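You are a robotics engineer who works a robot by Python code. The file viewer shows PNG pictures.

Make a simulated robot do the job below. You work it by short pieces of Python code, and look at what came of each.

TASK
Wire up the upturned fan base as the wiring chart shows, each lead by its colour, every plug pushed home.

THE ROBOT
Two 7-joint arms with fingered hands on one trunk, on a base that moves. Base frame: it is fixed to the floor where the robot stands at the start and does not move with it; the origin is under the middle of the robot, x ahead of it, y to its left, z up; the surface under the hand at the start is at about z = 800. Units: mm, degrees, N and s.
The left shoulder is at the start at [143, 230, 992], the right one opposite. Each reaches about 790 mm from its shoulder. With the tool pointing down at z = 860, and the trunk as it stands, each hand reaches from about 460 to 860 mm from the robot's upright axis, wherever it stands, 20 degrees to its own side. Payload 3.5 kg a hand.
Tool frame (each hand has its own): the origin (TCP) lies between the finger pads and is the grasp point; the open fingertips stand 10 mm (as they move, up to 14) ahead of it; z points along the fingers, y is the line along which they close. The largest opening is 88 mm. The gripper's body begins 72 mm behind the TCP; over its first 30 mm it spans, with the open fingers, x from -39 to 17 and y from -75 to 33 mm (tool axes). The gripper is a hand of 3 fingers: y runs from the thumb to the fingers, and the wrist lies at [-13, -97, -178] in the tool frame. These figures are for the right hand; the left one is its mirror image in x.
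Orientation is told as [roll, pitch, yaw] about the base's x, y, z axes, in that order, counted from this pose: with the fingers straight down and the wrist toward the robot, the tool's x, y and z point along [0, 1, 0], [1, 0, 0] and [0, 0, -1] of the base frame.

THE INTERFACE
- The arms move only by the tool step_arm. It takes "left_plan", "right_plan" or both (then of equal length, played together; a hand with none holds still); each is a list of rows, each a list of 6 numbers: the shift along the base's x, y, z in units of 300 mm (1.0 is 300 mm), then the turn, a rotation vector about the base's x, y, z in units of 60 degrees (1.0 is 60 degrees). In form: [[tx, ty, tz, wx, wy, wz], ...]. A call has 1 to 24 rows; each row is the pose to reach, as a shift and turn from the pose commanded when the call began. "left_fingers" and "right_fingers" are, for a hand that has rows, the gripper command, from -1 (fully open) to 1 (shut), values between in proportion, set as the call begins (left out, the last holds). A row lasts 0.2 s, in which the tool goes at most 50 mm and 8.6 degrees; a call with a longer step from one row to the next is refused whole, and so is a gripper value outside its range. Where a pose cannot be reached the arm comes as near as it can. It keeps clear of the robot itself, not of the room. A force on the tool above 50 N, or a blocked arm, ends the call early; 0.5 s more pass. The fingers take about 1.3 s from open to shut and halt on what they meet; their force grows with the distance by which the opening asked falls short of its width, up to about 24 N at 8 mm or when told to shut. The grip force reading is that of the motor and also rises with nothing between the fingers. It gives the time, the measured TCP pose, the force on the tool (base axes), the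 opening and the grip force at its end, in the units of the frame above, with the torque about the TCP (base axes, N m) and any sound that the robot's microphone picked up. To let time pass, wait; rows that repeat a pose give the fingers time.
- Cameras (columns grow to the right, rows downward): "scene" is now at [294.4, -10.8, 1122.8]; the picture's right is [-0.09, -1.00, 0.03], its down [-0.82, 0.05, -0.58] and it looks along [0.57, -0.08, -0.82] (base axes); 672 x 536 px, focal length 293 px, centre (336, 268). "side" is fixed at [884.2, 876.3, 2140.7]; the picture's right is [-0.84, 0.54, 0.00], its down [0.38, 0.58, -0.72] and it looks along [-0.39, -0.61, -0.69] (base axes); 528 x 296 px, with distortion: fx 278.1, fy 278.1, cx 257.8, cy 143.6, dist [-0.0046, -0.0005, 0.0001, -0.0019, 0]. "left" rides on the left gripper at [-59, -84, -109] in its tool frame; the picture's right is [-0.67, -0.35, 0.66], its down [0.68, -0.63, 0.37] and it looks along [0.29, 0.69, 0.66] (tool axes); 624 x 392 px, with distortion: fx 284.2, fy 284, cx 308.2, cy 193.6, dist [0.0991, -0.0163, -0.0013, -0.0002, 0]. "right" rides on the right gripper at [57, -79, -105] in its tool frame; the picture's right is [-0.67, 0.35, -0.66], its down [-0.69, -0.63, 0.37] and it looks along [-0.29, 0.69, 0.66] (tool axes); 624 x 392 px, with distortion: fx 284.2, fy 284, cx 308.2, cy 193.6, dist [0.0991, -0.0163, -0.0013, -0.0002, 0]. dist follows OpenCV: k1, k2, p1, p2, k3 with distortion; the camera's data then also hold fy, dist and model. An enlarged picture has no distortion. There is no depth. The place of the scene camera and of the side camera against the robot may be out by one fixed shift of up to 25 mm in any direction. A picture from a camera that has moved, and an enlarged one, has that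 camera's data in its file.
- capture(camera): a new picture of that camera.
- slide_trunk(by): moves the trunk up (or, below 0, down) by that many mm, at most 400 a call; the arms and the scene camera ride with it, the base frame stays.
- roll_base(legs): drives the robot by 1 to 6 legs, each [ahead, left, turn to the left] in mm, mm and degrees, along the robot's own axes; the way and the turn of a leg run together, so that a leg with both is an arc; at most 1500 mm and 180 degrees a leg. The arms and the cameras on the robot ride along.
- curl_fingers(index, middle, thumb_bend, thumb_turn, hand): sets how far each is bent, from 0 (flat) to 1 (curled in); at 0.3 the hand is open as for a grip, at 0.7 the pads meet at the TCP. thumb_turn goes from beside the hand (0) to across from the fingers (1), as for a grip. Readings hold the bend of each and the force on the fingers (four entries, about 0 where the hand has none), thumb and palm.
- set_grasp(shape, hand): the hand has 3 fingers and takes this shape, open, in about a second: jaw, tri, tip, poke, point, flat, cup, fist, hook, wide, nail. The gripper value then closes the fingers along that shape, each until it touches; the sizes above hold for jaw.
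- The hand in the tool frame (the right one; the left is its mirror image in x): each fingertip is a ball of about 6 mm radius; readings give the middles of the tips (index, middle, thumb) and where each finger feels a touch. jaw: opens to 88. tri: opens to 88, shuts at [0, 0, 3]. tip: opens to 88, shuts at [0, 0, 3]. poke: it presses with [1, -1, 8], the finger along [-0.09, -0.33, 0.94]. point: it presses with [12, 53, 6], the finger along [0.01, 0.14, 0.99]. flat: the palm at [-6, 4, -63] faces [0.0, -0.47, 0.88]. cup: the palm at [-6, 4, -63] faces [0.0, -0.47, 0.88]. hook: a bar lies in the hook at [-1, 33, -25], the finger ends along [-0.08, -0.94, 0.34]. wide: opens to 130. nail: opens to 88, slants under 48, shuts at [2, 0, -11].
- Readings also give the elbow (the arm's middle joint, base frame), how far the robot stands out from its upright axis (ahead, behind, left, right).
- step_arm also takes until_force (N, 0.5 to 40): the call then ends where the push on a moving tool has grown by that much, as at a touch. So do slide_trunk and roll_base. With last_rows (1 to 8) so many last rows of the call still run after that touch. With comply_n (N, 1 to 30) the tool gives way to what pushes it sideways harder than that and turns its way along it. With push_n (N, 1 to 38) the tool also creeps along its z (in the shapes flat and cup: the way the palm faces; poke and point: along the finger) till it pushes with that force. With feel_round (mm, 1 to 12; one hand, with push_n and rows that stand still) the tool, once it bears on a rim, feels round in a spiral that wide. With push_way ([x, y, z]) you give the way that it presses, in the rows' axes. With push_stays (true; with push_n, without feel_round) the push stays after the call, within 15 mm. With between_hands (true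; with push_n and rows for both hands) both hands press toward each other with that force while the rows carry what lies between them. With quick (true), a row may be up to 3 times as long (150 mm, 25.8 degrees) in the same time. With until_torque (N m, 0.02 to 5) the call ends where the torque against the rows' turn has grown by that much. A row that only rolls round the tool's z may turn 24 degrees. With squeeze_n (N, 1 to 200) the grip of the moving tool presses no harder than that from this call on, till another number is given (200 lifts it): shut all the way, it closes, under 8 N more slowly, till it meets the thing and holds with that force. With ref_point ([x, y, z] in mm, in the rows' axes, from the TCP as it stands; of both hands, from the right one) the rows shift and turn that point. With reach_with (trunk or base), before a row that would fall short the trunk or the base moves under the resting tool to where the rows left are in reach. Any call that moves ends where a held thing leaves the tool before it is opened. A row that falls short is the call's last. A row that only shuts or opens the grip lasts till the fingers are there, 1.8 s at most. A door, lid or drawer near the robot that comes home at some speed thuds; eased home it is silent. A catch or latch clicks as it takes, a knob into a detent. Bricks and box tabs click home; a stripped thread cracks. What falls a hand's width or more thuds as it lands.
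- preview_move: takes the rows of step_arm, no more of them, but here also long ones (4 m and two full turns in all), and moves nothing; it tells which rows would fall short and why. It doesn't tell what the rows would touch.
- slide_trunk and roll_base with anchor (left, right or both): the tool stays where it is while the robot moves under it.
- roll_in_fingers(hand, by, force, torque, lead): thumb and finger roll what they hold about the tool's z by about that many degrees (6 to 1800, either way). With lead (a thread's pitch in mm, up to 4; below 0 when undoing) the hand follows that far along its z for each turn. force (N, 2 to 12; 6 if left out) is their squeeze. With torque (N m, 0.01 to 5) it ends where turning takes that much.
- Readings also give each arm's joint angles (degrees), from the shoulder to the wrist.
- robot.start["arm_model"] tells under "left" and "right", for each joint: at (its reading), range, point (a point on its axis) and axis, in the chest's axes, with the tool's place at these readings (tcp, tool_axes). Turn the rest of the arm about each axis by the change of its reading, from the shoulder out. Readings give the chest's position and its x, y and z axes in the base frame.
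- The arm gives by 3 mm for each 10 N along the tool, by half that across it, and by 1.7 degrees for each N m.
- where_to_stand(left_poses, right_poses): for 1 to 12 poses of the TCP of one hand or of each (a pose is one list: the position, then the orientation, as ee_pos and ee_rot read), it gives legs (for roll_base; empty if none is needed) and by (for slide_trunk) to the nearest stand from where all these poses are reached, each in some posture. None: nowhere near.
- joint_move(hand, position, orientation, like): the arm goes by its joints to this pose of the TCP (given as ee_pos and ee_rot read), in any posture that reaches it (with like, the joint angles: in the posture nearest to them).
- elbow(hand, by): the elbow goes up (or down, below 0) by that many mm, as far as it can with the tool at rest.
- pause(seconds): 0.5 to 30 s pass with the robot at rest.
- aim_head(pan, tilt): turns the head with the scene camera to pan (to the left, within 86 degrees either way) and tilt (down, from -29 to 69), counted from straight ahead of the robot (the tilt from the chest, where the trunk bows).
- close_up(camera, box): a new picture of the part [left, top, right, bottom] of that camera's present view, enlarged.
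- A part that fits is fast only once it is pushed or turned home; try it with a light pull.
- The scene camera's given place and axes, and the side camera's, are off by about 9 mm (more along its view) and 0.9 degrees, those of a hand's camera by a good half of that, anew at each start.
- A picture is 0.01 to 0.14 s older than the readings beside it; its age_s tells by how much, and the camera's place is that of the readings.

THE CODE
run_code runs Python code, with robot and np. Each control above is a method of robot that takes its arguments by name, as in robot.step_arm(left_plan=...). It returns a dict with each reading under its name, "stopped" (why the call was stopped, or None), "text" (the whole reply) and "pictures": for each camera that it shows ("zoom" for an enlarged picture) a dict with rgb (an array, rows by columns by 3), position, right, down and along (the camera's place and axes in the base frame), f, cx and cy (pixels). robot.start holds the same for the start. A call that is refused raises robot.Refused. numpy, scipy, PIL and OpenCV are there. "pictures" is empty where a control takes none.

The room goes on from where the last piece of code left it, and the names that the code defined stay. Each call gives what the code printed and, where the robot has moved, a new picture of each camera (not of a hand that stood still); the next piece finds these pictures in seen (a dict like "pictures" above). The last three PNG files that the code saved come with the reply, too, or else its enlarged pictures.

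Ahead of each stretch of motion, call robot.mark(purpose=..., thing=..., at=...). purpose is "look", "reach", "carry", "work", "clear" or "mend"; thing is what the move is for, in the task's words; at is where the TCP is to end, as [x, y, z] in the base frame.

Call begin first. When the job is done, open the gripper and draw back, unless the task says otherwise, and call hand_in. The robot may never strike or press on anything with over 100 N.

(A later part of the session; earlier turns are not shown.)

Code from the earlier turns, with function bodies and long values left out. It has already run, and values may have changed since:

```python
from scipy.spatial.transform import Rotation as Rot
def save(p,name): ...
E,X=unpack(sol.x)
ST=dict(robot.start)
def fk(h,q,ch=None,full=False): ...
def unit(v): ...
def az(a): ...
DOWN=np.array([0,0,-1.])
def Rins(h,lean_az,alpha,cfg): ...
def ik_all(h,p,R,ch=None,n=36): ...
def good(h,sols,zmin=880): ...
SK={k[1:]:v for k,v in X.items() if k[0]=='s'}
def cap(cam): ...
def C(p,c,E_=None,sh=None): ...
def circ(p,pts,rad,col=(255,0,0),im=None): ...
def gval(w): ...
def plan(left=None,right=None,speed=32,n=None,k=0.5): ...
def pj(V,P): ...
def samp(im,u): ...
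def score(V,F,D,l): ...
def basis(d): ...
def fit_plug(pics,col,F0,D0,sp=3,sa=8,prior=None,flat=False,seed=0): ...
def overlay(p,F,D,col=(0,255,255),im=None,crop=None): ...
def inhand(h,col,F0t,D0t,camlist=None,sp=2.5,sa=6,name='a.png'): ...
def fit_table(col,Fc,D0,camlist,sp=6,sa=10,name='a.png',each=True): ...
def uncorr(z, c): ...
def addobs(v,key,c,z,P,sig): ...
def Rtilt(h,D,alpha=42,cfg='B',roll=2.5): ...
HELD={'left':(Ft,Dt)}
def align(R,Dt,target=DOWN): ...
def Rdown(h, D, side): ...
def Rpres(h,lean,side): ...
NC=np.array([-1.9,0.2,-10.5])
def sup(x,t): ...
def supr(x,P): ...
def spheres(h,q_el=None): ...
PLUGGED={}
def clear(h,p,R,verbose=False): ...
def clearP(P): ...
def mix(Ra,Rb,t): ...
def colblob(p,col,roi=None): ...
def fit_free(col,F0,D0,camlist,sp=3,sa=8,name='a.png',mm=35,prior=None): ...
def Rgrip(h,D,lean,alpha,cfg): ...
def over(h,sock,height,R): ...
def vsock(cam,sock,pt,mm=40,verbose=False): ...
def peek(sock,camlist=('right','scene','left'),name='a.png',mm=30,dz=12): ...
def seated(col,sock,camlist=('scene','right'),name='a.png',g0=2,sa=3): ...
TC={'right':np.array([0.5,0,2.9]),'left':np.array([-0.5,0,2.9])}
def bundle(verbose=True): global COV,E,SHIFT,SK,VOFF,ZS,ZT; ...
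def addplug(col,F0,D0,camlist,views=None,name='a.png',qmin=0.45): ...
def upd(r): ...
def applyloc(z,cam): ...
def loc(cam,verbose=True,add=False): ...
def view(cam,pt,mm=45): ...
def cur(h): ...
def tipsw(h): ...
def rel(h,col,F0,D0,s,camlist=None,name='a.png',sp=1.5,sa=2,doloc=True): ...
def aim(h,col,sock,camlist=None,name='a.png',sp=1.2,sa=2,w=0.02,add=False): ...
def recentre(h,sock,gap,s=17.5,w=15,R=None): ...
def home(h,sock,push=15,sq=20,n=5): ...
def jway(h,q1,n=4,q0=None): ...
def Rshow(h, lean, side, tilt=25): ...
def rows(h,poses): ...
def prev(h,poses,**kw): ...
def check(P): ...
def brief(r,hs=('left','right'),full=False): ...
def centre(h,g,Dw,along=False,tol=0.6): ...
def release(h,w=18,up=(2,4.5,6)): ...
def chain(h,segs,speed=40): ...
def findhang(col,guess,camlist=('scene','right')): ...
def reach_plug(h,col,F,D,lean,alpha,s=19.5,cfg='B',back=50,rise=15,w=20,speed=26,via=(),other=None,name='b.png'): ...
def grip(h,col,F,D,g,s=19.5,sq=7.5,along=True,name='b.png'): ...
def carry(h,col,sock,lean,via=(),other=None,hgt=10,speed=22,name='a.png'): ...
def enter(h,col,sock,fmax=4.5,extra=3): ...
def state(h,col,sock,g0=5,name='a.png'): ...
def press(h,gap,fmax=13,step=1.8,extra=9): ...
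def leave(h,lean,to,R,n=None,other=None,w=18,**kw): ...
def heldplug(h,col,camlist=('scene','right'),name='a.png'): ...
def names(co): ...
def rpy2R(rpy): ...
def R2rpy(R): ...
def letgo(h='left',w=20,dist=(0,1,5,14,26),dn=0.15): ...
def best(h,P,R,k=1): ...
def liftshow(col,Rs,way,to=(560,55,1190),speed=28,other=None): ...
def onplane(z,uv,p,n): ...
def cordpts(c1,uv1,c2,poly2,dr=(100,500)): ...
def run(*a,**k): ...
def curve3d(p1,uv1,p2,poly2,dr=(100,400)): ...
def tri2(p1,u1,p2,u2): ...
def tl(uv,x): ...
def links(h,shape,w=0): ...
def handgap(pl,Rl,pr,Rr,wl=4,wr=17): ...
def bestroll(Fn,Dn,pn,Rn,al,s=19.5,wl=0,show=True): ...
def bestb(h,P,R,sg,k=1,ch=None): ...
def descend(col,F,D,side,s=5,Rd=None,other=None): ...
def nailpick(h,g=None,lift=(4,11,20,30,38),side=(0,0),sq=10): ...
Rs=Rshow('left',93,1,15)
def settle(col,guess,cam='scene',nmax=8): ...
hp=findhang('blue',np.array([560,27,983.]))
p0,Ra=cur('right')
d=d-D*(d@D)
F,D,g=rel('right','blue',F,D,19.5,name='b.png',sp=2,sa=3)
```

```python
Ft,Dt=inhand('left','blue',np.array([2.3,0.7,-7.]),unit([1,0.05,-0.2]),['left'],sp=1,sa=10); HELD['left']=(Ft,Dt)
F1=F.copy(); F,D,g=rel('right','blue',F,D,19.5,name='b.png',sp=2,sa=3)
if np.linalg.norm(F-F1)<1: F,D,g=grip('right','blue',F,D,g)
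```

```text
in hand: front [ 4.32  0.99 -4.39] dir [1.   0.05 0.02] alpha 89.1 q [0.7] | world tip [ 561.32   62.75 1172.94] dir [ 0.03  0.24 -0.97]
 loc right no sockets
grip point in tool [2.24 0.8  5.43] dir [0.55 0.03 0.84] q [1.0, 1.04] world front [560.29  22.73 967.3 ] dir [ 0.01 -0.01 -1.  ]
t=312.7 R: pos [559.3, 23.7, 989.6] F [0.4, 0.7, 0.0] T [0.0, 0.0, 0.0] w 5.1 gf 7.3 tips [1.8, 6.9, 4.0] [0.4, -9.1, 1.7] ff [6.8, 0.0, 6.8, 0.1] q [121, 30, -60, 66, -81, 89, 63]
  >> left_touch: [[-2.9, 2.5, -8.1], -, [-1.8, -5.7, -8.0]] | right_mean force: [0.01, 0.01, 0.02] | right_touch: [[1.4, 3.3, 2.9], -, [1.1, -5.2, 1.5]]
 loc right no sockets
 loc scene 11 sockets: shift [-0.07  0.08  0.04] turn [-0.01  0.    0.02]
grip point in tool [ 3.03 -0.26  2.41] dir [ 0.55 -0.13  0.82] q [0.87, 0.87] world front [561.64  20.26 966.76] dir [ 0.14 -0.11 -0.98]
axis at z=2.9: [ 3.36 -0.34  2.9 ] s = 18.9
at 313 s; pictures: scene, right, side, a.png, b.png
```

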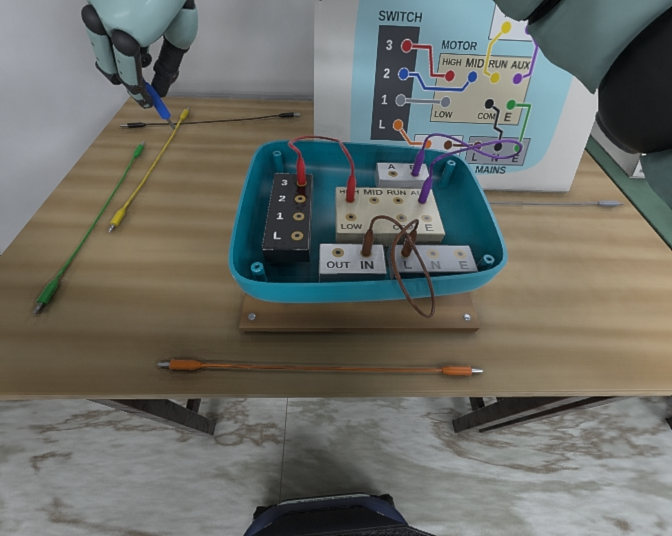

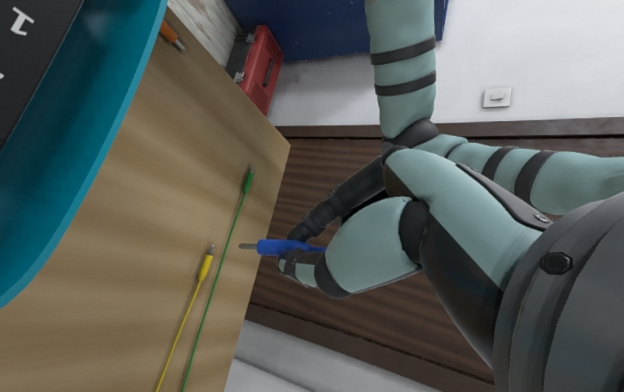

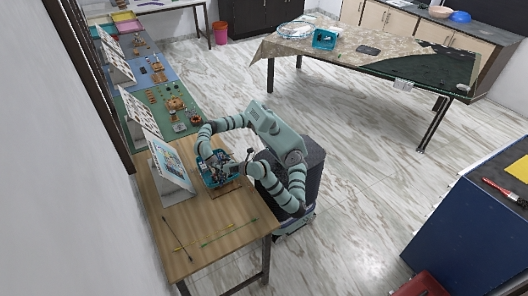

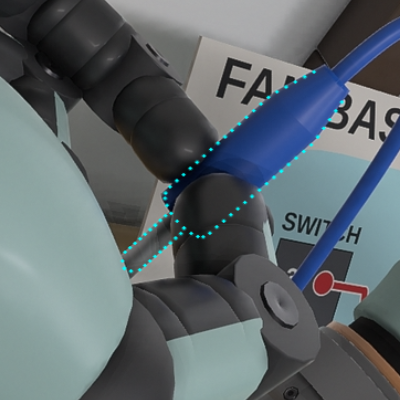

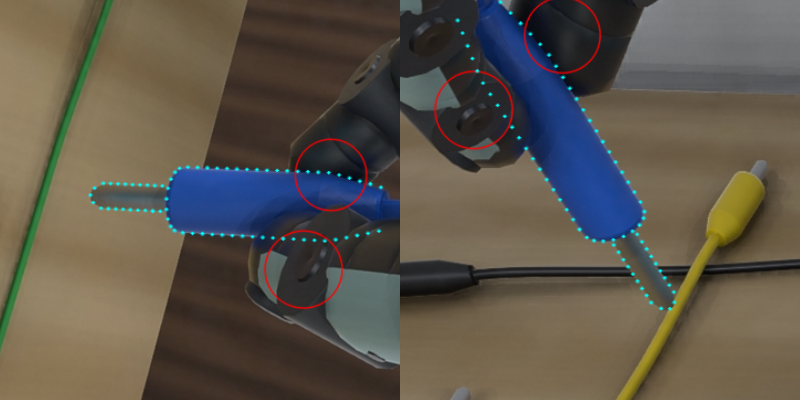

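```python
T,Dd=carry('right','blue','MID',-115,via=[(535,-55,1018),(515,-165,1018)],other={'left':[((555,20,1110),Rs),((548,-35,1015),Rs)]},speed=24)
```

```text
t=316.2 L: pos [549.0, -35.4, 1013.0] F [1.2, 0.2, -0.4] T [0.0, -0.01, 0.0] w 1.6 gf 6.0 tips [-3.1, 5.1, -10.1] [-1.5, -10.4, -10.9] ff [5.9, 0.0, 5.7, 0.0] q [64, 62, -12, 128, 82, -59, 118]
 R: pos [515.1, -177.6, 948.4] F [0.3, 0.6, -0.4] T [0.0, 0.01, -0.01] w 4.8 gf 7.6 tips [1.8, 6.9, 4.0] [0.4, -9.1, 1.7] ff [6.7, 0.1, 6.6, 0.0] q [100, 61, -51, 92, -69, 101, 45]
  >> left_touch: [[-0.7, 2.7, -6.7], -, [-1.5, -5.2, -7.6]] | right_touch: [[1.9, 4.8, 2.9], -, [1.1, -5.1, 3.1]]
 loc right 4 sockets: shift [ 0.04 -0.65 -0.35] turn [0.02 0.   0.01]
 loc scene 9 sockets: shift [-0.07  0.07 -0.03] turn [-0.    0.01 -0.  ]
tip - socket [2.01 0.86 9.88] dir [ 0.03  0.02 -1.  ] tilt 1.8 q [0.86, 0.65] in hand [12.06 -4.03 20.35] [ 0.53 -0.15  0.84]
at 316 s; pictures: scene, right, left, side, a.png
```

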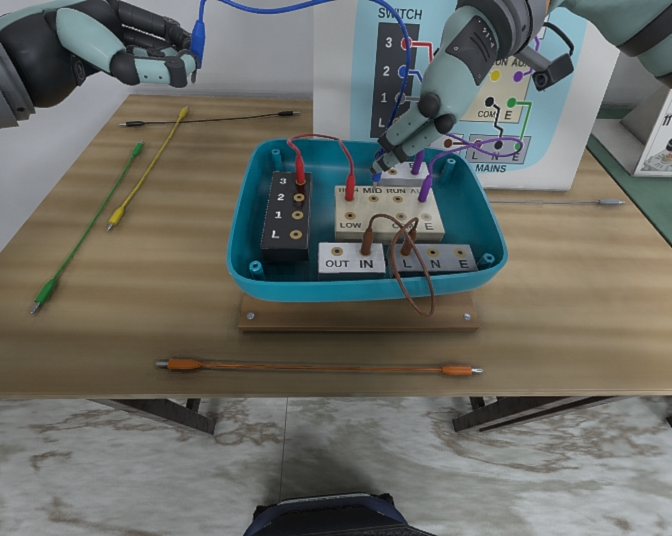

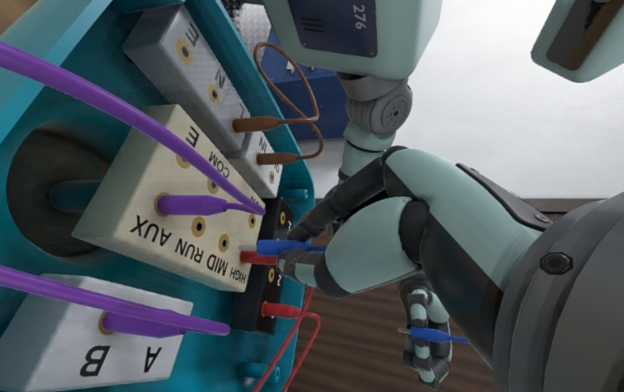

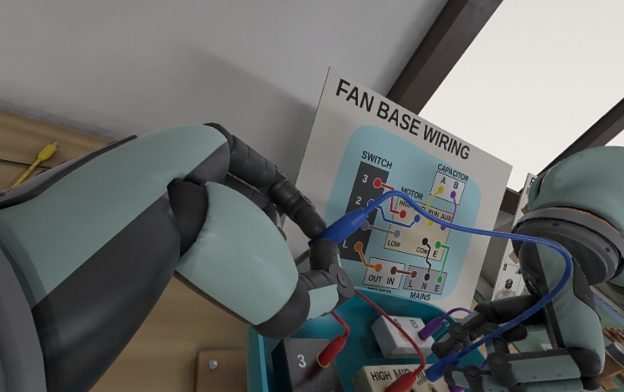

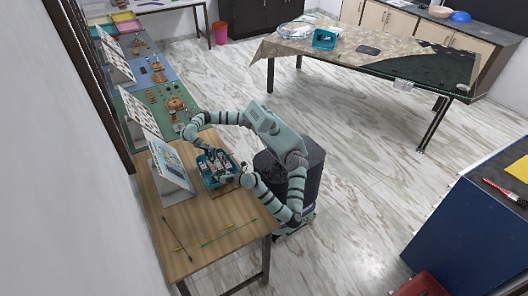

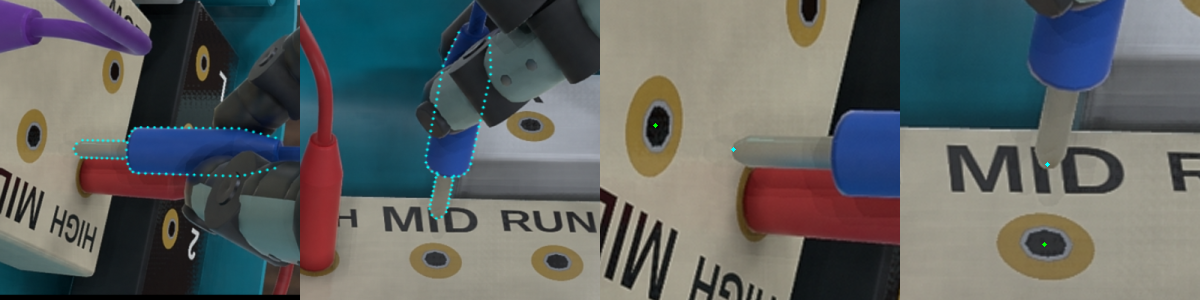

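```python
F2,D2=heldplug('left','blue',('scene','right','left'),name='b.png')
Ft,Dt=HELD['left']; print('axis at x=-2.3',Ft+Dt*(-2.3-Ft[0])/Dt[0])
z=view('scene',F2-D2*8,25); save(circ(z,tipsw('left')[[0,2]],5),'a.png')
```

```text
blue front [ 546.63  -26.48 1012.19] dir [-0.01  0.43 -0.9 ] tilt 25.8 [0.82, 1.0, 0.15]
in left [ 3.11 -1.94 -8.52] [ 0.98  0.01 -0.19]
axis at x=-2.3 [-2.3  -1.98 -7.49]
at 316 s; pictures: b.png, a.png
```

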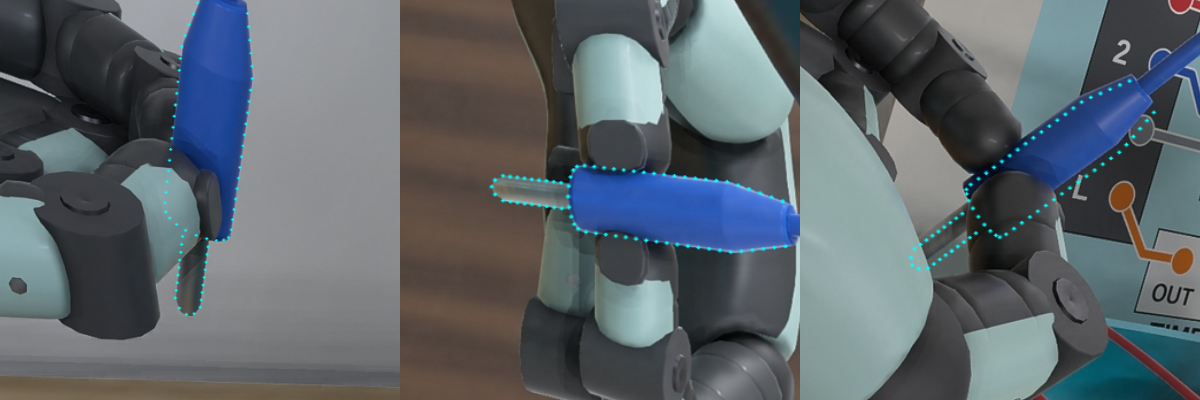

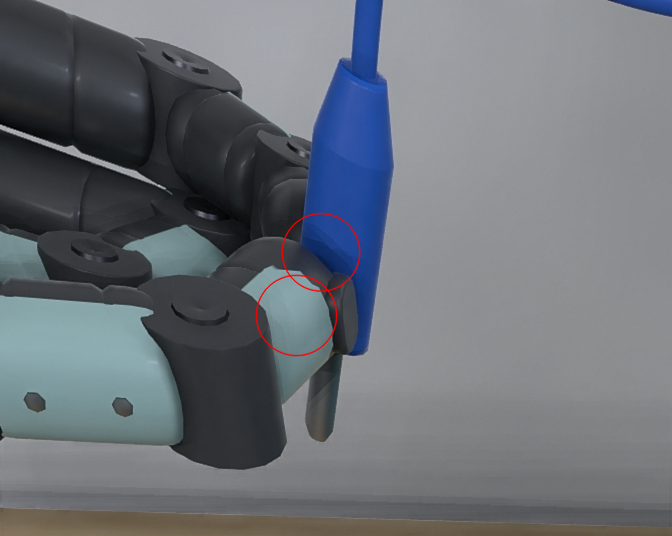

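```python
def insert(h,col,sock):
    r=enter(h,col,sock); Fs,Ds,g,s_=state(h,col,sock); gap=(Fs-SK[sock])[2]
    tx=[ST[h+'_touch'][i][0] for i in(0,2)] if isinstance(ST.get(h+'_touch'),list) and all(isinstance(ST[h+'_touch'][i],list) for i in(0,2)) else None
    if not(4<gap<7 and abs(g[0]-0.4)<2.2 and ST[h+'_grip_force']>6 and s_>16): print('NOT PRESSED',gap,g,tx); return False
    r=press(h,gap,extra=8); Fs,Ds,g,s_=state(h,col,sock,1); ok=(Fs-SK[sock])[2]<0.8 and 'snap' in r['text']
    if ok: PLUGGED[sock]=col
    return ok
print(insert('right','blue','MID'))
```

```text
t=319.1 R: pos [515.1, -177.8, 928.8] F [-0.1, -0.4, 3.0] T [-0.02, 0.06, 0.01] w 4.8 gf 7.2 tips [1.8, 6.9, 4.0] [0.4, -9.1, 1.7] ff [7.1, 0.0, 7.3, 0.1] q [98, 60, -52, 92, -69, 100, 45]
  >> left_touch: [[-1.1, 2.5, -6.4], -, [-0.6, -5.8, -7.4]] | right_touch: [[2.8, 3.8, 3.0], -, [0.3, -5.0, 2.3]] | stopped in row 12 (right hand): the force on the tool changed by as much as was asked; the commanded pose now 
MID gap 5.9 side [-0.21  0.31] tilt 2.1 | axis in pinch [1.76 0.43] s 19.8 [0.73, 0.51]
t=321.0 R: pos [514.0, -178.4, 919.4] F [0.6, -1.5, 6.8] T [0.02, -0.05, -0.01] w 3.5 gf 7.1 tips [0.8, 6.7, 3.0] [-2.0, -9.0, 2.4] ff [7.6, 0.1, 9.2, 0.0] q [97, 60, -52, 93, -69, 99, 44]
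  >> left_touch: [[-0.8, 2.4, -6.4], -, [0.1, -5.9, -7.6]] | right_touch: [[-0.6, 4.2, 3.4], -, [-1.1, -4.9, 3.6]] | heard: snap
MID gap 0.1 side [-0.13  0.23] tilt 2.3 | axis in pinch [ 0.69 -0.09] s 15.3 [0.66, 0.44]
True
at 321 s; pictures: scene, right, side, a.png
```

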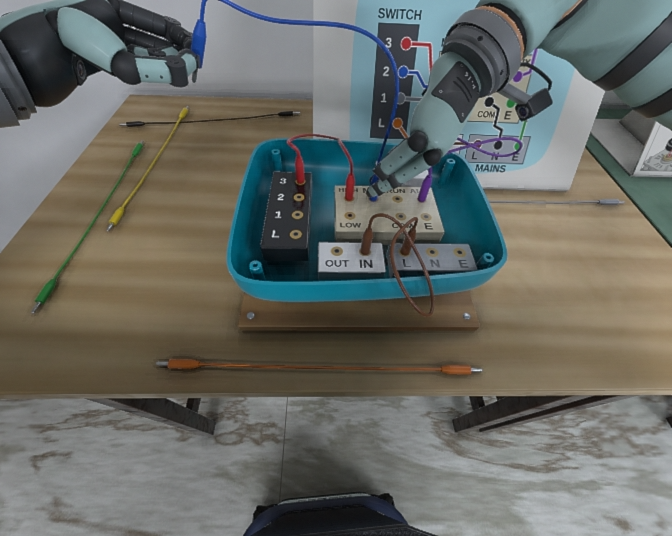

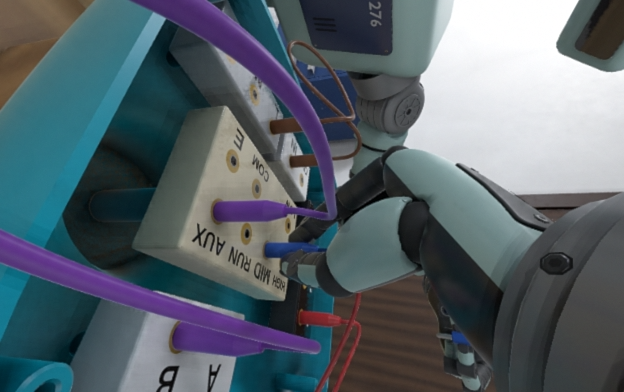

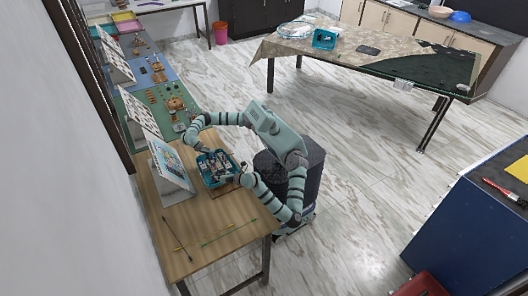

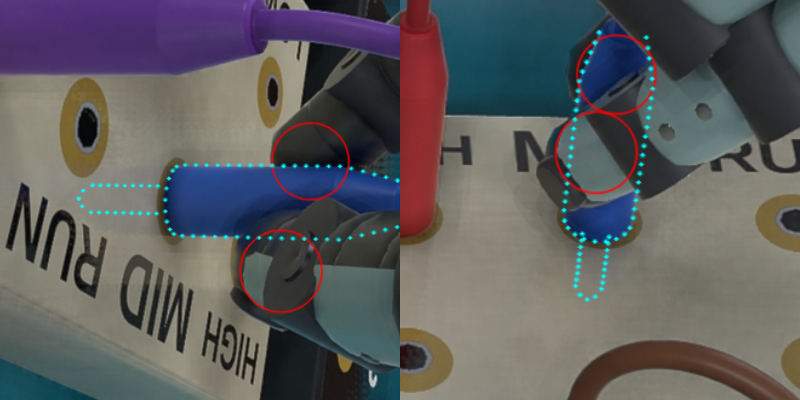

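```python
F2,D2=heldplug('left','blue',('scene','right'),name='b.png'); pl,Rl=cur('left'); print(ST['left_fingertips'])
def hand_table(F2,D2,pl,Rl,leans=(-175,-160,-145,-130,-110,-90),als=(18,26),s=21):
    for al in als:
        row_=[]
        for lean in leans:
            Rr=Rgrip('right',D2,lean,al,'B'); pr=F2-s*D2-Rr@TC['right']; b=best('right',pr,Rr); row_.append((lean,round(handgap(pl,Rl,pr,Rr,6,17),1),b[0][1] if b else None))
        print(al,row_)
hand_table(F2,D2,pl,Rl)
pS=applyloc(C(cap('scene'),'scene'),'scene'); pL=C(cap('left'),'left'); save(pL,'a.png')
```

```text
blue front [ 546.48  -27.13 1012.54] dir [-0.01  0.44 -0.9 ] tilt 26.0 [0.84, 0.57]
in left [ 4.16 -0.91 -7.91] [ 0.98  0.01 -0.19]
[[-3.1, 5.1, -10.1], [6.8, -1.8, -48.9], [-1.5, -10.4, -10.9]]
18 [(-175, 6.4, 36), (-160, 5.4, 50), (-145, 4.2, 57), (-130, 3.0, 63), (-110, 1.9, 56), (-90, 2.6, None)]
26 [(-175, 6.4, 29), (-160, 5.5, 43), (-145, 4.3, 50), (-130, 3.1, 58), (-110, 2.0, 60), (-90, 2.6, 45)]
at 321 s; pictures: b.png, a.png
```

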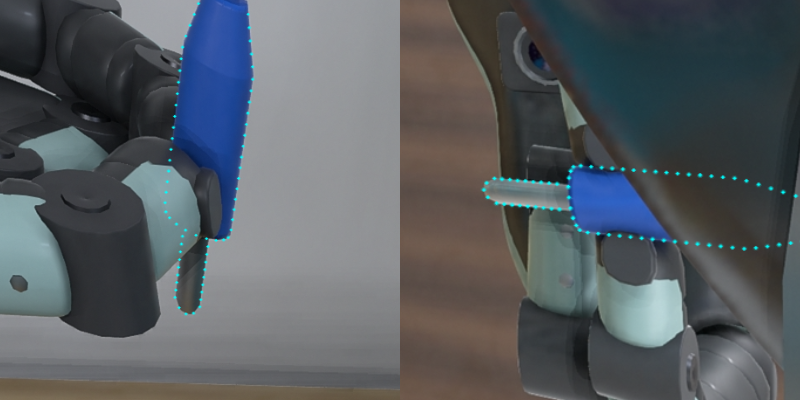

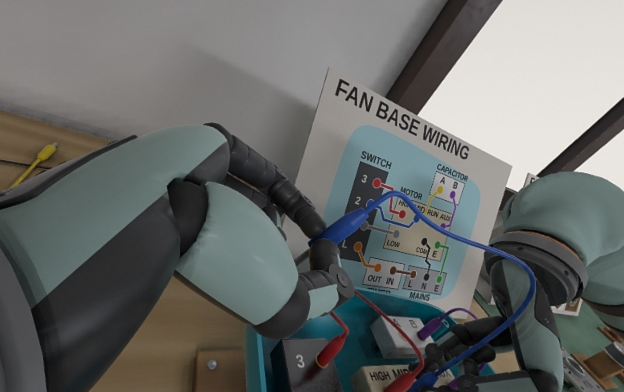

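```python
Rg=Rgrip('right',D2,-165,20,'B'); Pg=F2-21*D2-Rg@TC['right']
robot.mark(purpose='clear',thing='blue lead',at=[float(v) for v in Pg+az(-165)*40])
release('right',17); HELD.pop('right',None); p0,Ra=cur('right')
robot.mark(purpose='reach',thing='blue lead',at=[float(v) for v in Pg])
P_=plan(right=[(p0+az(-115)*18+[0,0,28],Ra),((482,-185,1015),mix(Ra,Rg,0.25)),((480,-100,1045),mix(Ra,Rg,0.75)),(Pg+az(-165)*38+[0,0,12],Rg)],speed=28,k=0.8)
print(min(handgap(pl,Rl,*w) for w in P_['right'])); r=run(P_,rf=gval(17))
F2,D2=heldplug('left','blue',('scene','right'),name='b.png')
```

```text
19.369476136253514
t=325.5 R: pos [508.1, -48.0, 1045.1] F [0.6, -0.5, 0.5] T [0.01, 0.0, 0.02] w 16.2 gf 0.1 tips [0.2, 14.5, 3.5] [0.0, -14.8, 2.4] ff [0.0, 0.2, 0.0, 0.0] q [115, 57, -55, 107, -80, 48, 138]
  >> left_touch: [[-1.5, 1.6, -6.9], -, [-2.2, -6.0, -8.5]]
blue front [ 547.79  -26.37 1012.33] dir [-0.03  0.43 -0.9 ] tilt 25.7 [0.82, 0.65]
in left [ 4.22  0.12 -8.12] [ 0.98 -0.02 -0.19]
at 325 s; pictures: scene, right, side, b.png
```

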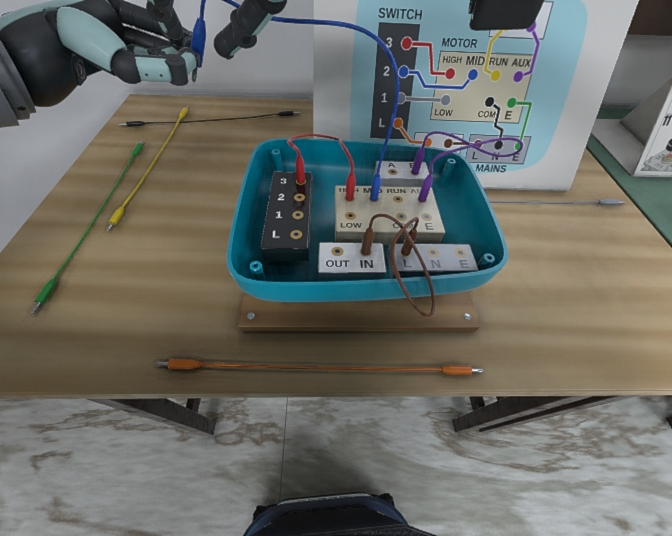

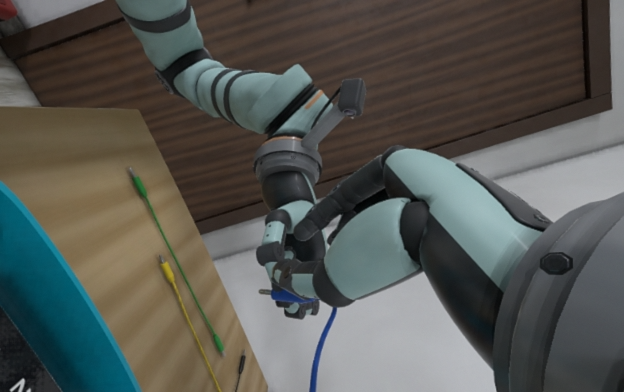

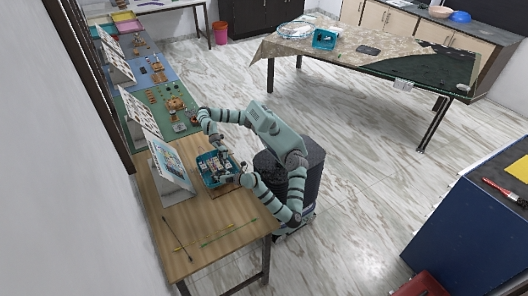

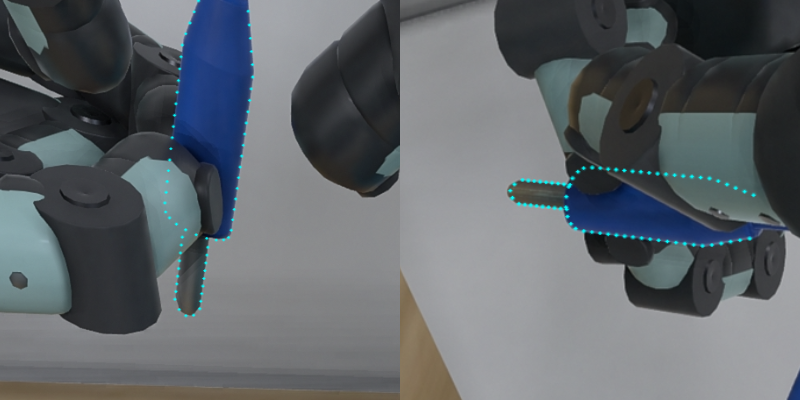

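```python
def reach2(col,F2,D2,lean,al,s=21.3,back=18,rise=8,w=17):
    pl,Rl=cur('left'); Rg=Rgrip('right',D2,lean,al,'B'); Pg=F2-s*D2-Rg@np.array([0.3,-0.6,2.9])
    P_=plan(right=[(Pg+az(lean)*back-D2*rise,Rg),(Pg,Rg)],speed=14,k=0.9); gp=min(handgap(pl,Rl,*w_,6,w) for w_ in P_['right']); print('gap',gp); assert gp>3.5
    robot.mark(purpose='reach',thing=col+' lead',at=[float(v) for v in Pg])
    r=run(P_,rf=gval(w)); return rel('right',col,F2,D2,s,name='b.png',sp=2,sa=3)
F2,D2,g=reach2('blue',F2,D2,-165,20)
```

```text
gap 6.43646400802128
t=326.8 R: pos [548.0, -36.1, 1034.7] F [0.2, -0.2, 0.4] T [-0.02, -0.03, 0.0] w 16.2 gf 0.0 tips [0.2, 14.5, 3.5] [0.0, -14.8, 2.4] ff [0.0, 0.0, 0.0, 0.0] q [114, 52, -56, 96, -78, 52, 128]
  >> left_touch: [[-2.2, 2.1, -7.0], -, [-1.7, -6.1, -8.2]]
 loc right no sockets
 loc scene 8 sockets: shift [-0.05  0.08 -0.03] turn [-0.   -0.    0.01]
grip point in tool [ 1.15 -0.75  2.28] dir [0.35 0.01 0.94] q [0.92, 0.86] world front [ 547.06  -26.57 1012.86] dir [-0.04  0.43 -0.9 ]
at 327 s; pictures: scene, right, side, b.png
```

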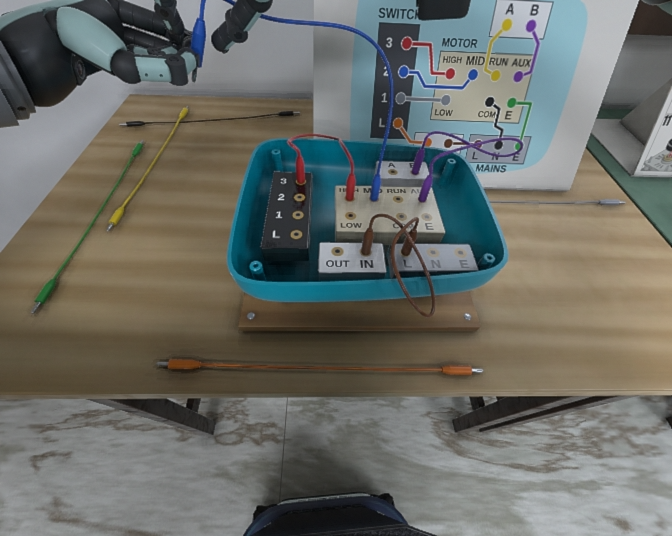

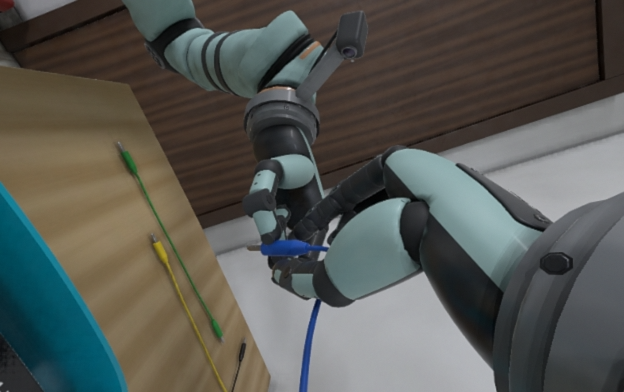

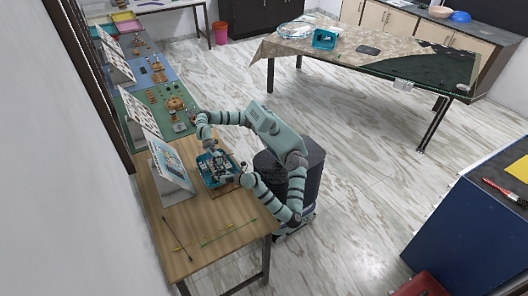

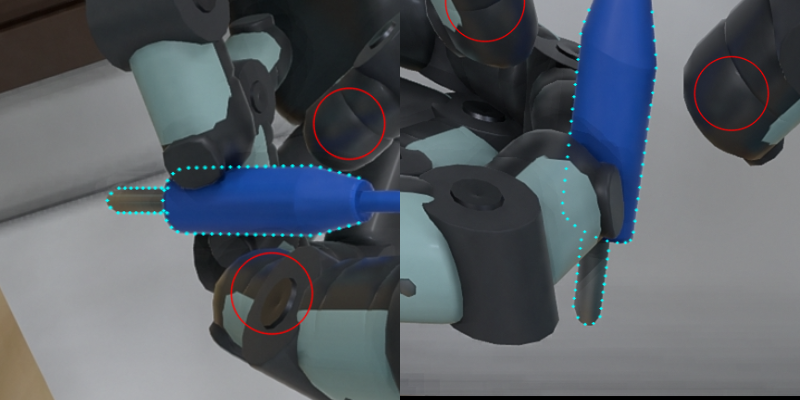

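```python
F2,D2,g=grip('right','blue',F2,D2,g,s=21.3,along=False)
```

```text
t=328.6 R: pos [547.5, -36.2, 1034.6] F [0.7, 0.9, 1.8] T [-0.01, -0.01, -0.01] w 1.3 gf 7.3 tips [0.8, 6.1, 4.8] [-0.3, -9.5, 2.8] ff [8.2, 0.0, 7.1, 0.1] q [114, 52, -56, 97, -78, 52, 129]
  >> left_touch: [[-0.7, 1.8, -7.0], -, [-2.3, -5.7, -7.1]] | right_mean force: [-0.04, 0.27, 0.57] | right_touch: [[2.4, 2.7, 4.4], -, [0.7, -6.0, 2.8]]
 loc right no sockets
 loc scene 8 sockets: shift [-0.07  0.07 -0.06] turn [-0.    0.    0.01]
grip point in tool [ 1.66 -1.85  4.12] dir [0.28 0.02 0.96] q [0.69, 0.55] world front [ 548.32  -26.11 1010.93] dir [ 0.03  0.46 -0.89]
axis at z=2.9: [ 1.3  -1.88  2.9 ] s = 22.6
at 329 s; pictures: scene, right, side, b.png
```

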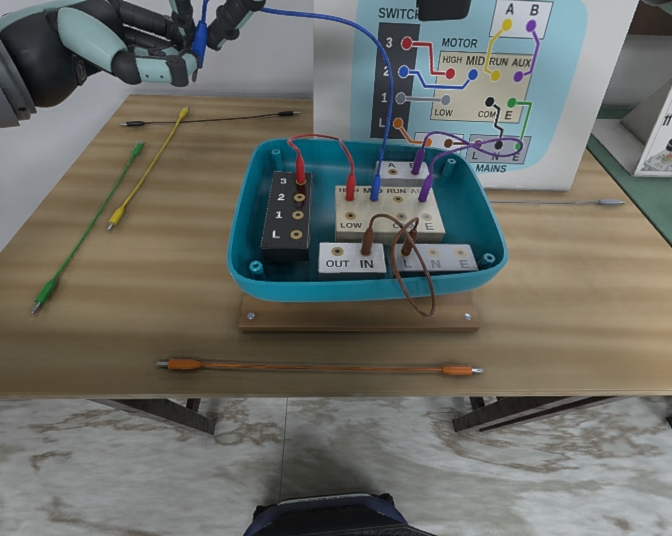

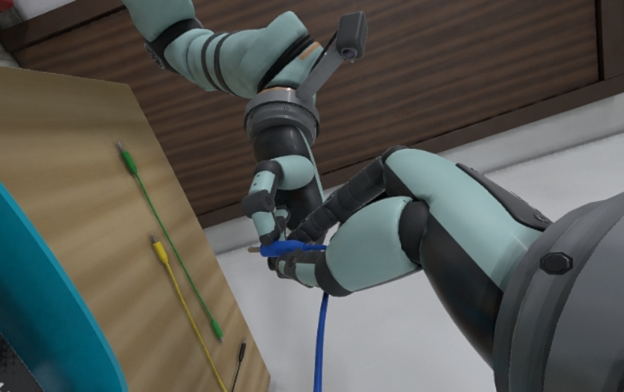

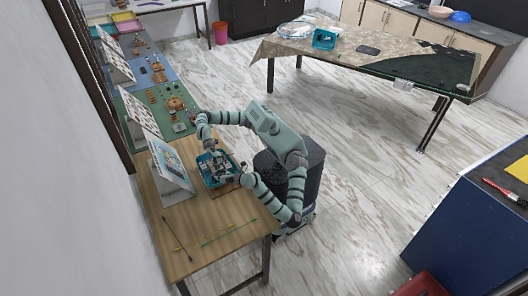

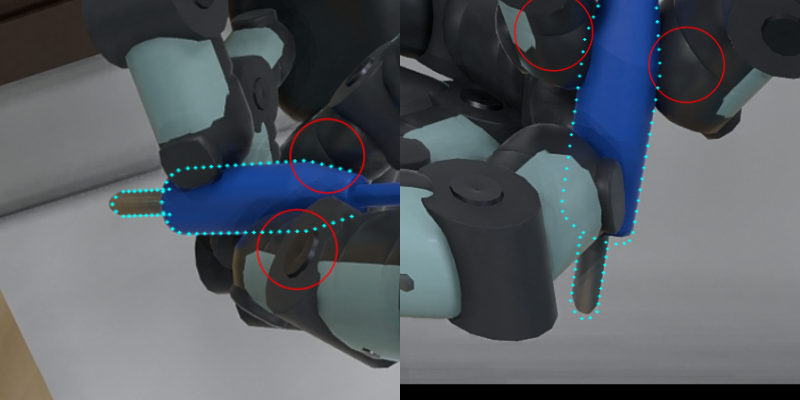

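```python
robot.mark(purpose='clear',thing='blue lead',at=[560.,90.,1030.])
letgo()
loc('scene',False); Ft,Dt=inhand('right','blue',*HELD['right'],sp=1.5,sa=6); HELD['right']=(Ft,Dt); print('axis',Ft+Dt*(2.9-Ft[2])/Dt[2])
o=fit_table('yellow',X['yellow_n']+11*az(174),az(174),['scene'],name='b.png'); Fy,Dy=o['scene'][:2]
Rd=Rdown('left',Dy,1); Ph=Fy-5.5*Dy-Rd@NC; Ph[2]=845; q1=np.array(bestb('left',Ph,Rd,1)[0][0],float); print(q1)
q0=np.array(bestb('left',[570,90,1030],Rs,-1)[0][0],float); print(q0)
for p,R in jway('left',q1,8,q0): print(p,np.round(R[:,2],2),clear('left',p,R))
for lean in(-135,-150,-165):
    Ri=align(Rins('right',lean,17,'B'),Dt); P_=over('right','2',-14,Ri); print(lean,clear('right',P_,Ri),best('right',P_,Ri))
```

```text
t=330.9 L: pos [546.4, -10.2, 1017.7] F [-0.1, -0.9, 0.0] T [0.01, -0.03, 0.02] w 19.1 gf 0.2 tips [-2.0, 15.9, -9.6] [-2.0, -16.4, -11.4] ff [0.0, 0.0, 0.0, 0.1] q [60, 66, -8, 127, 87, -56, 113]
  >> right_touch: [[1.3, 1.5, 2.6], -, [0.1, -5.4, 1.3]]
in hand: front [ 7.84 -1.98 21.61] dir [ 0.32 -0.04  0.94] alpha 19.0 q [0.69, 0.95] | world tip [547.3  -23.02 997.86] dir [-0.    0.4  -0.92]
axis [ 1.41 -1.12  2.9 ]
yellow scene [584.87 164.84 804.49] az 173.2 [0.85]
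[ 139.   62. -119.   99. -125.  114.  -80.]
[ 40.  91.  -2. 116. 128. -31.  66.]
[ 612.97   96.81 1011.23] [ 0.34 -0.84 -0.43] (170.3, 'table', 'wrist')
[ 632.18   64.75 1026.06] [ 0.6  -0.69 -0.4 ] (156.3, 'table', 'wrist')
[ 615.7     6.75 1029.75] [ 0.73 -0.65 -0.21] (120.2, 'rim', 'cam')
[572.07 -53.14 998.64] [ 0.63 -0.78 -0.02] (78.4, 'rim', 'thumb')
[526.62 -78.51 928.23] [ 0.33 -0.94 -0.07] (-4.4, 'rim', 'finger')
[510.96 -42.94 847.76] [ 0.02 -0.91 -0.41] (13.0, 'rim', 'thumb')
[538.48  48.13 809.36] [-0.1  -0.57 -0.82] (22.9, 'table', 'finger')
[588.7  157.92 851.58] [-0. -0. -1.] (80.8, 'table', 'thumb')
-135 (18.8, 'plugs', 'thumb') [([107, 50, -59, 92, -80, 88, 79], 52)]
-150 (13.0, 'plugs', 'thumb') [([120, 58, -77, 100, -67, 65, 98], 44)]
-165 (11.8, 'plugs', 'thumb') [([122, 60, -78, 107, -78, 55, 125], 37)]
at 331 s; pictures: scene, left, side, a.png, b.png
```

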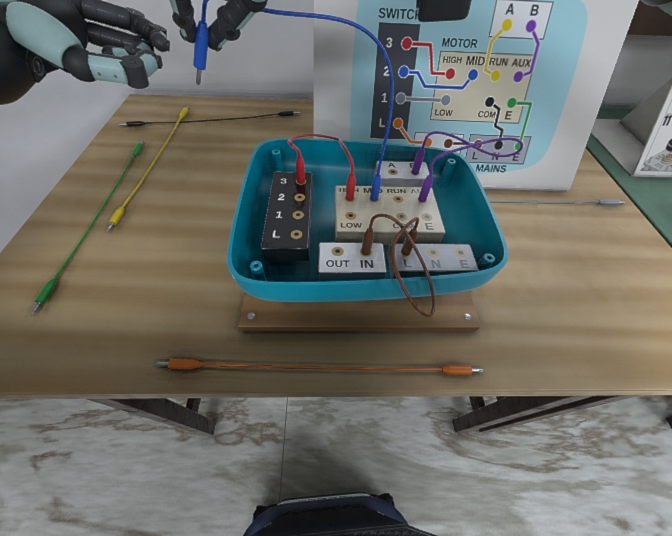

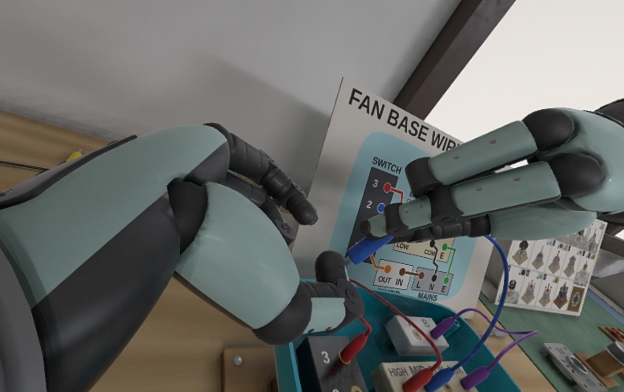

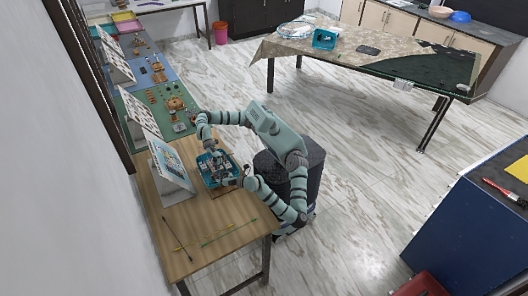

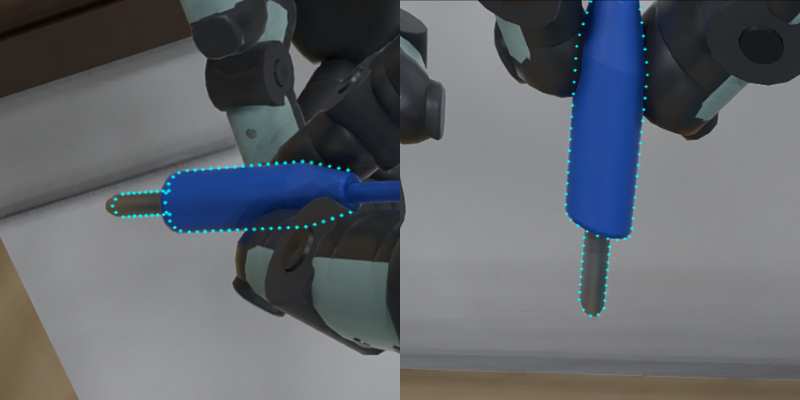

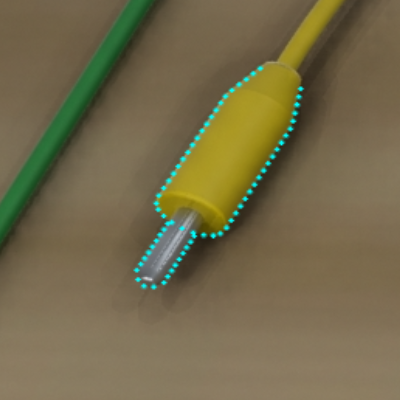

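```python
def allb(h,P,R,sg,mg=12):
    return [o[0] for o in good(h,ik_all(h,P,R,None,24)) if o[0][5]*sg>0 and o[0][2]<5 and o[1]>mg]
def pathcost(h,qa,qb,n=10):
    W=[fk(h,qa)]+jway(h,qb,n,qa); L=sum(np.linalg.norm(a[0]-b[0])+2*np.degrees(Rot.from_matrix(a[1]@b[1].T).magnitude()) for a,b in zip(W[:-1],W[1:]))
    return L,min(clear(h,*w)[0] for w in W[:-1]),min(w[0][1] for w in W),min(w[0][2] for w in W)
pl,Rl=cur('left'); res=[]
Rmids=[(t,mix(Rs,Rd,t)) for t in(0,0.3,0.6,1.0)]
for Pa in([570,90,1030],[590,170,1030],[620,200,1000]):
  for lean,tilt in((93,15),(110,15),(110,35),(125,20)):
    Ra=Rshow('left',lean,1,tilt); qa=allb('left',Pa,Ra,-1)
    if not qa: continue
    qa=min(qa,key=lambda q:abs(q[2]+12))
    for t,Rb in Rmids:
        Pb=Ph+[0,0,(1-t)*170+30]
        for qb in allb('left',Pb,Rb,1)[::1]:
            L,cl,ymin,zmin=pathcost('left',qa,qb)
            L0=np.linalg.norm(pl-Pa)+2*np.degrees(Rot.from_matrix(Ra@Rl.T).magnitude())+np.linalg.norm(Pb-Ph)+2*np.degrees(Rot.from_matrix(Rb@Rd.T).magnitude())
            if cl>60 and ymin>60: res.append((round(L+L0),round(cl),round(ymin),Pa,lean,tilt,t,np.round(qa),np.round(qb),Ra,Pb,Rb))
res.sort(key=lambda o:o[0])
for o in res[:8]: print(*o[:9])
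```

```text
570 178 95 [570, 90, 1030] 110 15 0.3 [ 25. 134.  -8. 129. -47. -20. -98.] [  30.  118.   -2.  115.  -77.   34. -106.]
570 176 95 [570, 90, 1030] 110 15 0.3 [ 25. 134.  -8. 129. -47. -20. -98.] [  26.  131.   -7.  115.  -50.   21. -120.]
572 180 95 [570, 90, 1030] 110 15 0.3 [ 25. 134.  -8. 129. -47. -20. -98.] [  41.  106.   -5.  115.  -93.   49. -104.]
574 137 95 [570, 90, 1030] 110 15 0.6 [ 25. 134.  -8. 129. -47. -20. -98.] [  98.   91.  -54.  116. -133.   99.  -94.]
587 180 93 [570, 90, 1030] 110 15 0.3 [ 25. 134.  -8. 129. -47. -20. -98.] [  40.   94.    5.  115. -107.   64. -108.]
593 139 95 [570, 90, 1030] 110 15 0.6 [ 25. 134.  -8. 129. -47. -20. -98.] [  75.   82.  -25.  116. -149.  116. -106.]
616 131 95 [570, 90, 1030] 110 15 0.6 [ 25. 134.  -8. 129. -47. -20. -98.] [ 146.   93. -110.  116. -119.   82.  -85.]
653 179 170 [590, 170, 1030] 110 15 0.3 [  37.  125.  -24.  117. -111.  -15.  -45.] [  30.  118.   -2.  115.  -77.   34. -106.]
at 331 s; pictures: none, as the robot has not moved
```

```python
res=[]
for Pa in([560,90,1030],[580,170,1040]):
  for lean,tilt in((93,15),(80,15),(93,0),(105,15)):
    Ra=Rshow('left',lean,1,tilt); qa=[q for q in allb('left',Pa,Ra,-1,8) if q[4]>30 and q[6]>30]
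    if not qa: continue
    qa=min(qa,key=lambda q:abs(q[2]+8))
    for t,Rb in Rmids:
      for dz in(30,100):
        Pb=Ph+[0,0,(1-t)*170+dz]
        for qb in allb('left',Pb,Rb,1,18):
            if qb[2]>-15: continue
            L,cl,ymin,zmin=pathcost('left',qa,qb)
            L0=np.linalg.norm(pl-Pa)+2*np.degrees(Rot.from_matrix(Ra@Rl.T).magnitude())+np.linalg.norm(Pb-Ph)+2*np.degrees(Rot.from_matrix(Rb@Rd.T).magnitude())
            if cl>60 and ymin>30: res.append((round(L+L0),round(cl),round(ymin),Pa,lean,tilt,t,dz,np.round(qa),np.round(qb),Ra,Pb,Rb))
res.sort(key=lambda o:o[0])
for o in res[:8]: print(*o[:10])
```

```text
1248 115 37 [560, 90, 1030] 105 15 0.6 30 [ 134.  109. -104.  128.   78.  -13.  117.] [ 146.   93. -110.  116. -119.   82.  -85.]
at 331 s; pictures: none, as the robot has not moved
```

```python
o=fit_table('orange',X['orange_l']+11*az(85),az(85),['scene'],name='b.png'); Fo,Do=o['scene'][:2]
Rd=Rdown('left',Do,1); Pm=np.array([465,75,905.]); print(bestb('left',Pm,Rd,-1))
pl,Rl=cur('left'); Lw=[((520,55,990),mix(Rl,Rd,0.35)),(Pm,Rd)]; print(check({'left':chain('left',[Lw])}))
T,Dd=carry('right','blue','2',-140,via=[(590,-65,1035),(585,-100,1020),(540,-101,1012)],other={'left':Lw},speed=22)
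```

```text
orange scene [382.72  39.24 804.49] az 84.9 [0.77]
[([94, 86, -45, 142, 110, -105, 109], 2)]
every row is in reach
t=335.4 L: pos [466.6, 73.6, 905.2] F [0.3, 0.0, 0.0] T [0.02, -0.02, 0.0] w 19.1 gf 0.1 tips [-2.0, 15.9, -9.6] [-2.0, -16.4, -11.4] ff [0.1, 0.0, 0.0, 0.0] q [91, 83, -38, 141, 115, -112, 112]
 R: pos [519.6, -98.1, 947.8] F [0.0, 0.0, -0.3] T [0.0, 0.01, 0.0] w 0.0 gf 3.4 tips [1.4, 5.4, 4.0] [-0.8, -9.8, 3.1] ff [4.0, 0.0, 4.1, 0.0] q [114, 52, -63, 94, -75, 83, 88]
  >> right_touch: [[2.4, 2.4, 2.8], -, [0.8, -6.1, 2.0]]
 loc right 5 sockets: shift [ 0.31  0.63 -0.34] turn [-0.02  0.   -0.04]
 loc scene 9 sockets: shift [-0.02  0.07  0.  ] turn [-0.01  0.    0.02]
tip - socket [-2.24 -1.85 10.48] dir [-0.02 -0.   -1.  ] tilt 1.4 q [0.89, 0.89] in hand [10.92 -2.47 20.12] [ 0.35 -0.03  0.94]
at 335 s; pictures: scene, right, left, side, b.png, a.png
```

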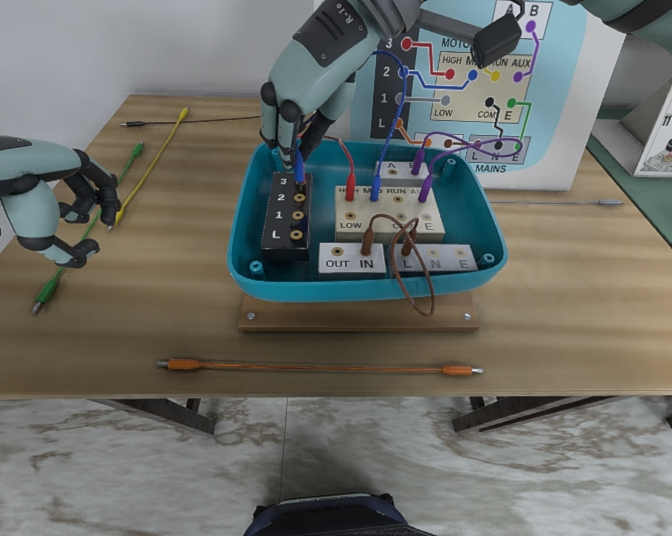

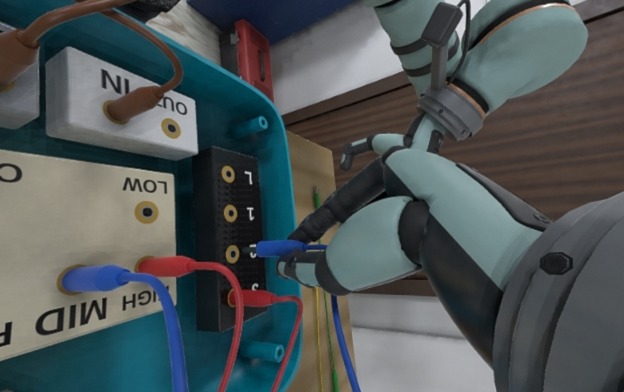

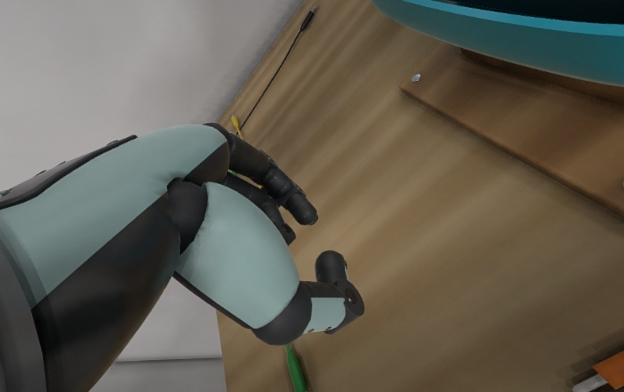

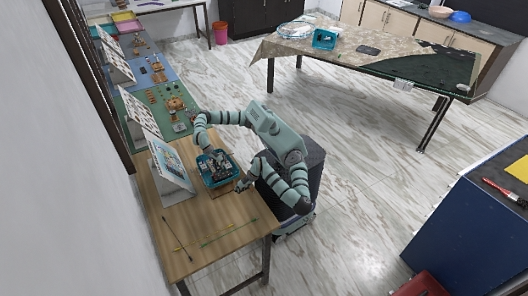

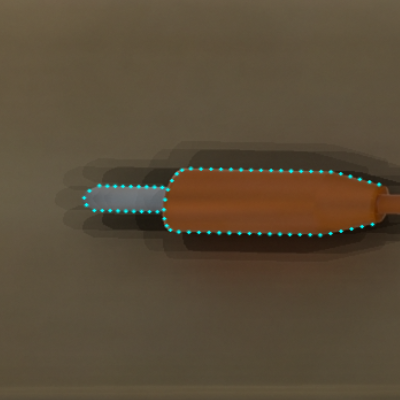

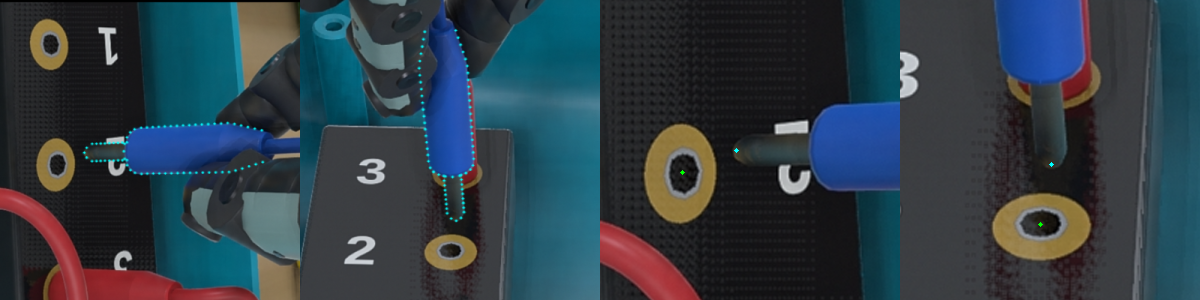

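```python
r=enter('right','blue','2',fmax=3.8,extra=-3); Fs,Ds,g,s_=state('right','blue','2',6)
```

```text
t=337.7 R: pos [522.8, -95.8, 927.6] F [0.7, 0.7, 1.2] T [-0.01, 0.01, -0.01] w 0.0 gf 3.8 tips [2.7, 0.0, 2.1] [-0.4, -5.5, 1.9] ff [0.1, 0.0, 0.0, 0.0] q [112, 52, -63, 95, -76, 80, 88]
2 gap 7.4 side [-1.19 -0.97] tilt 7.8 | axis in pinch [9.48 0.1 ] s 14.9 [0.79, 0.76]
at 338 s; pictures: scene, right, side, a.png
```

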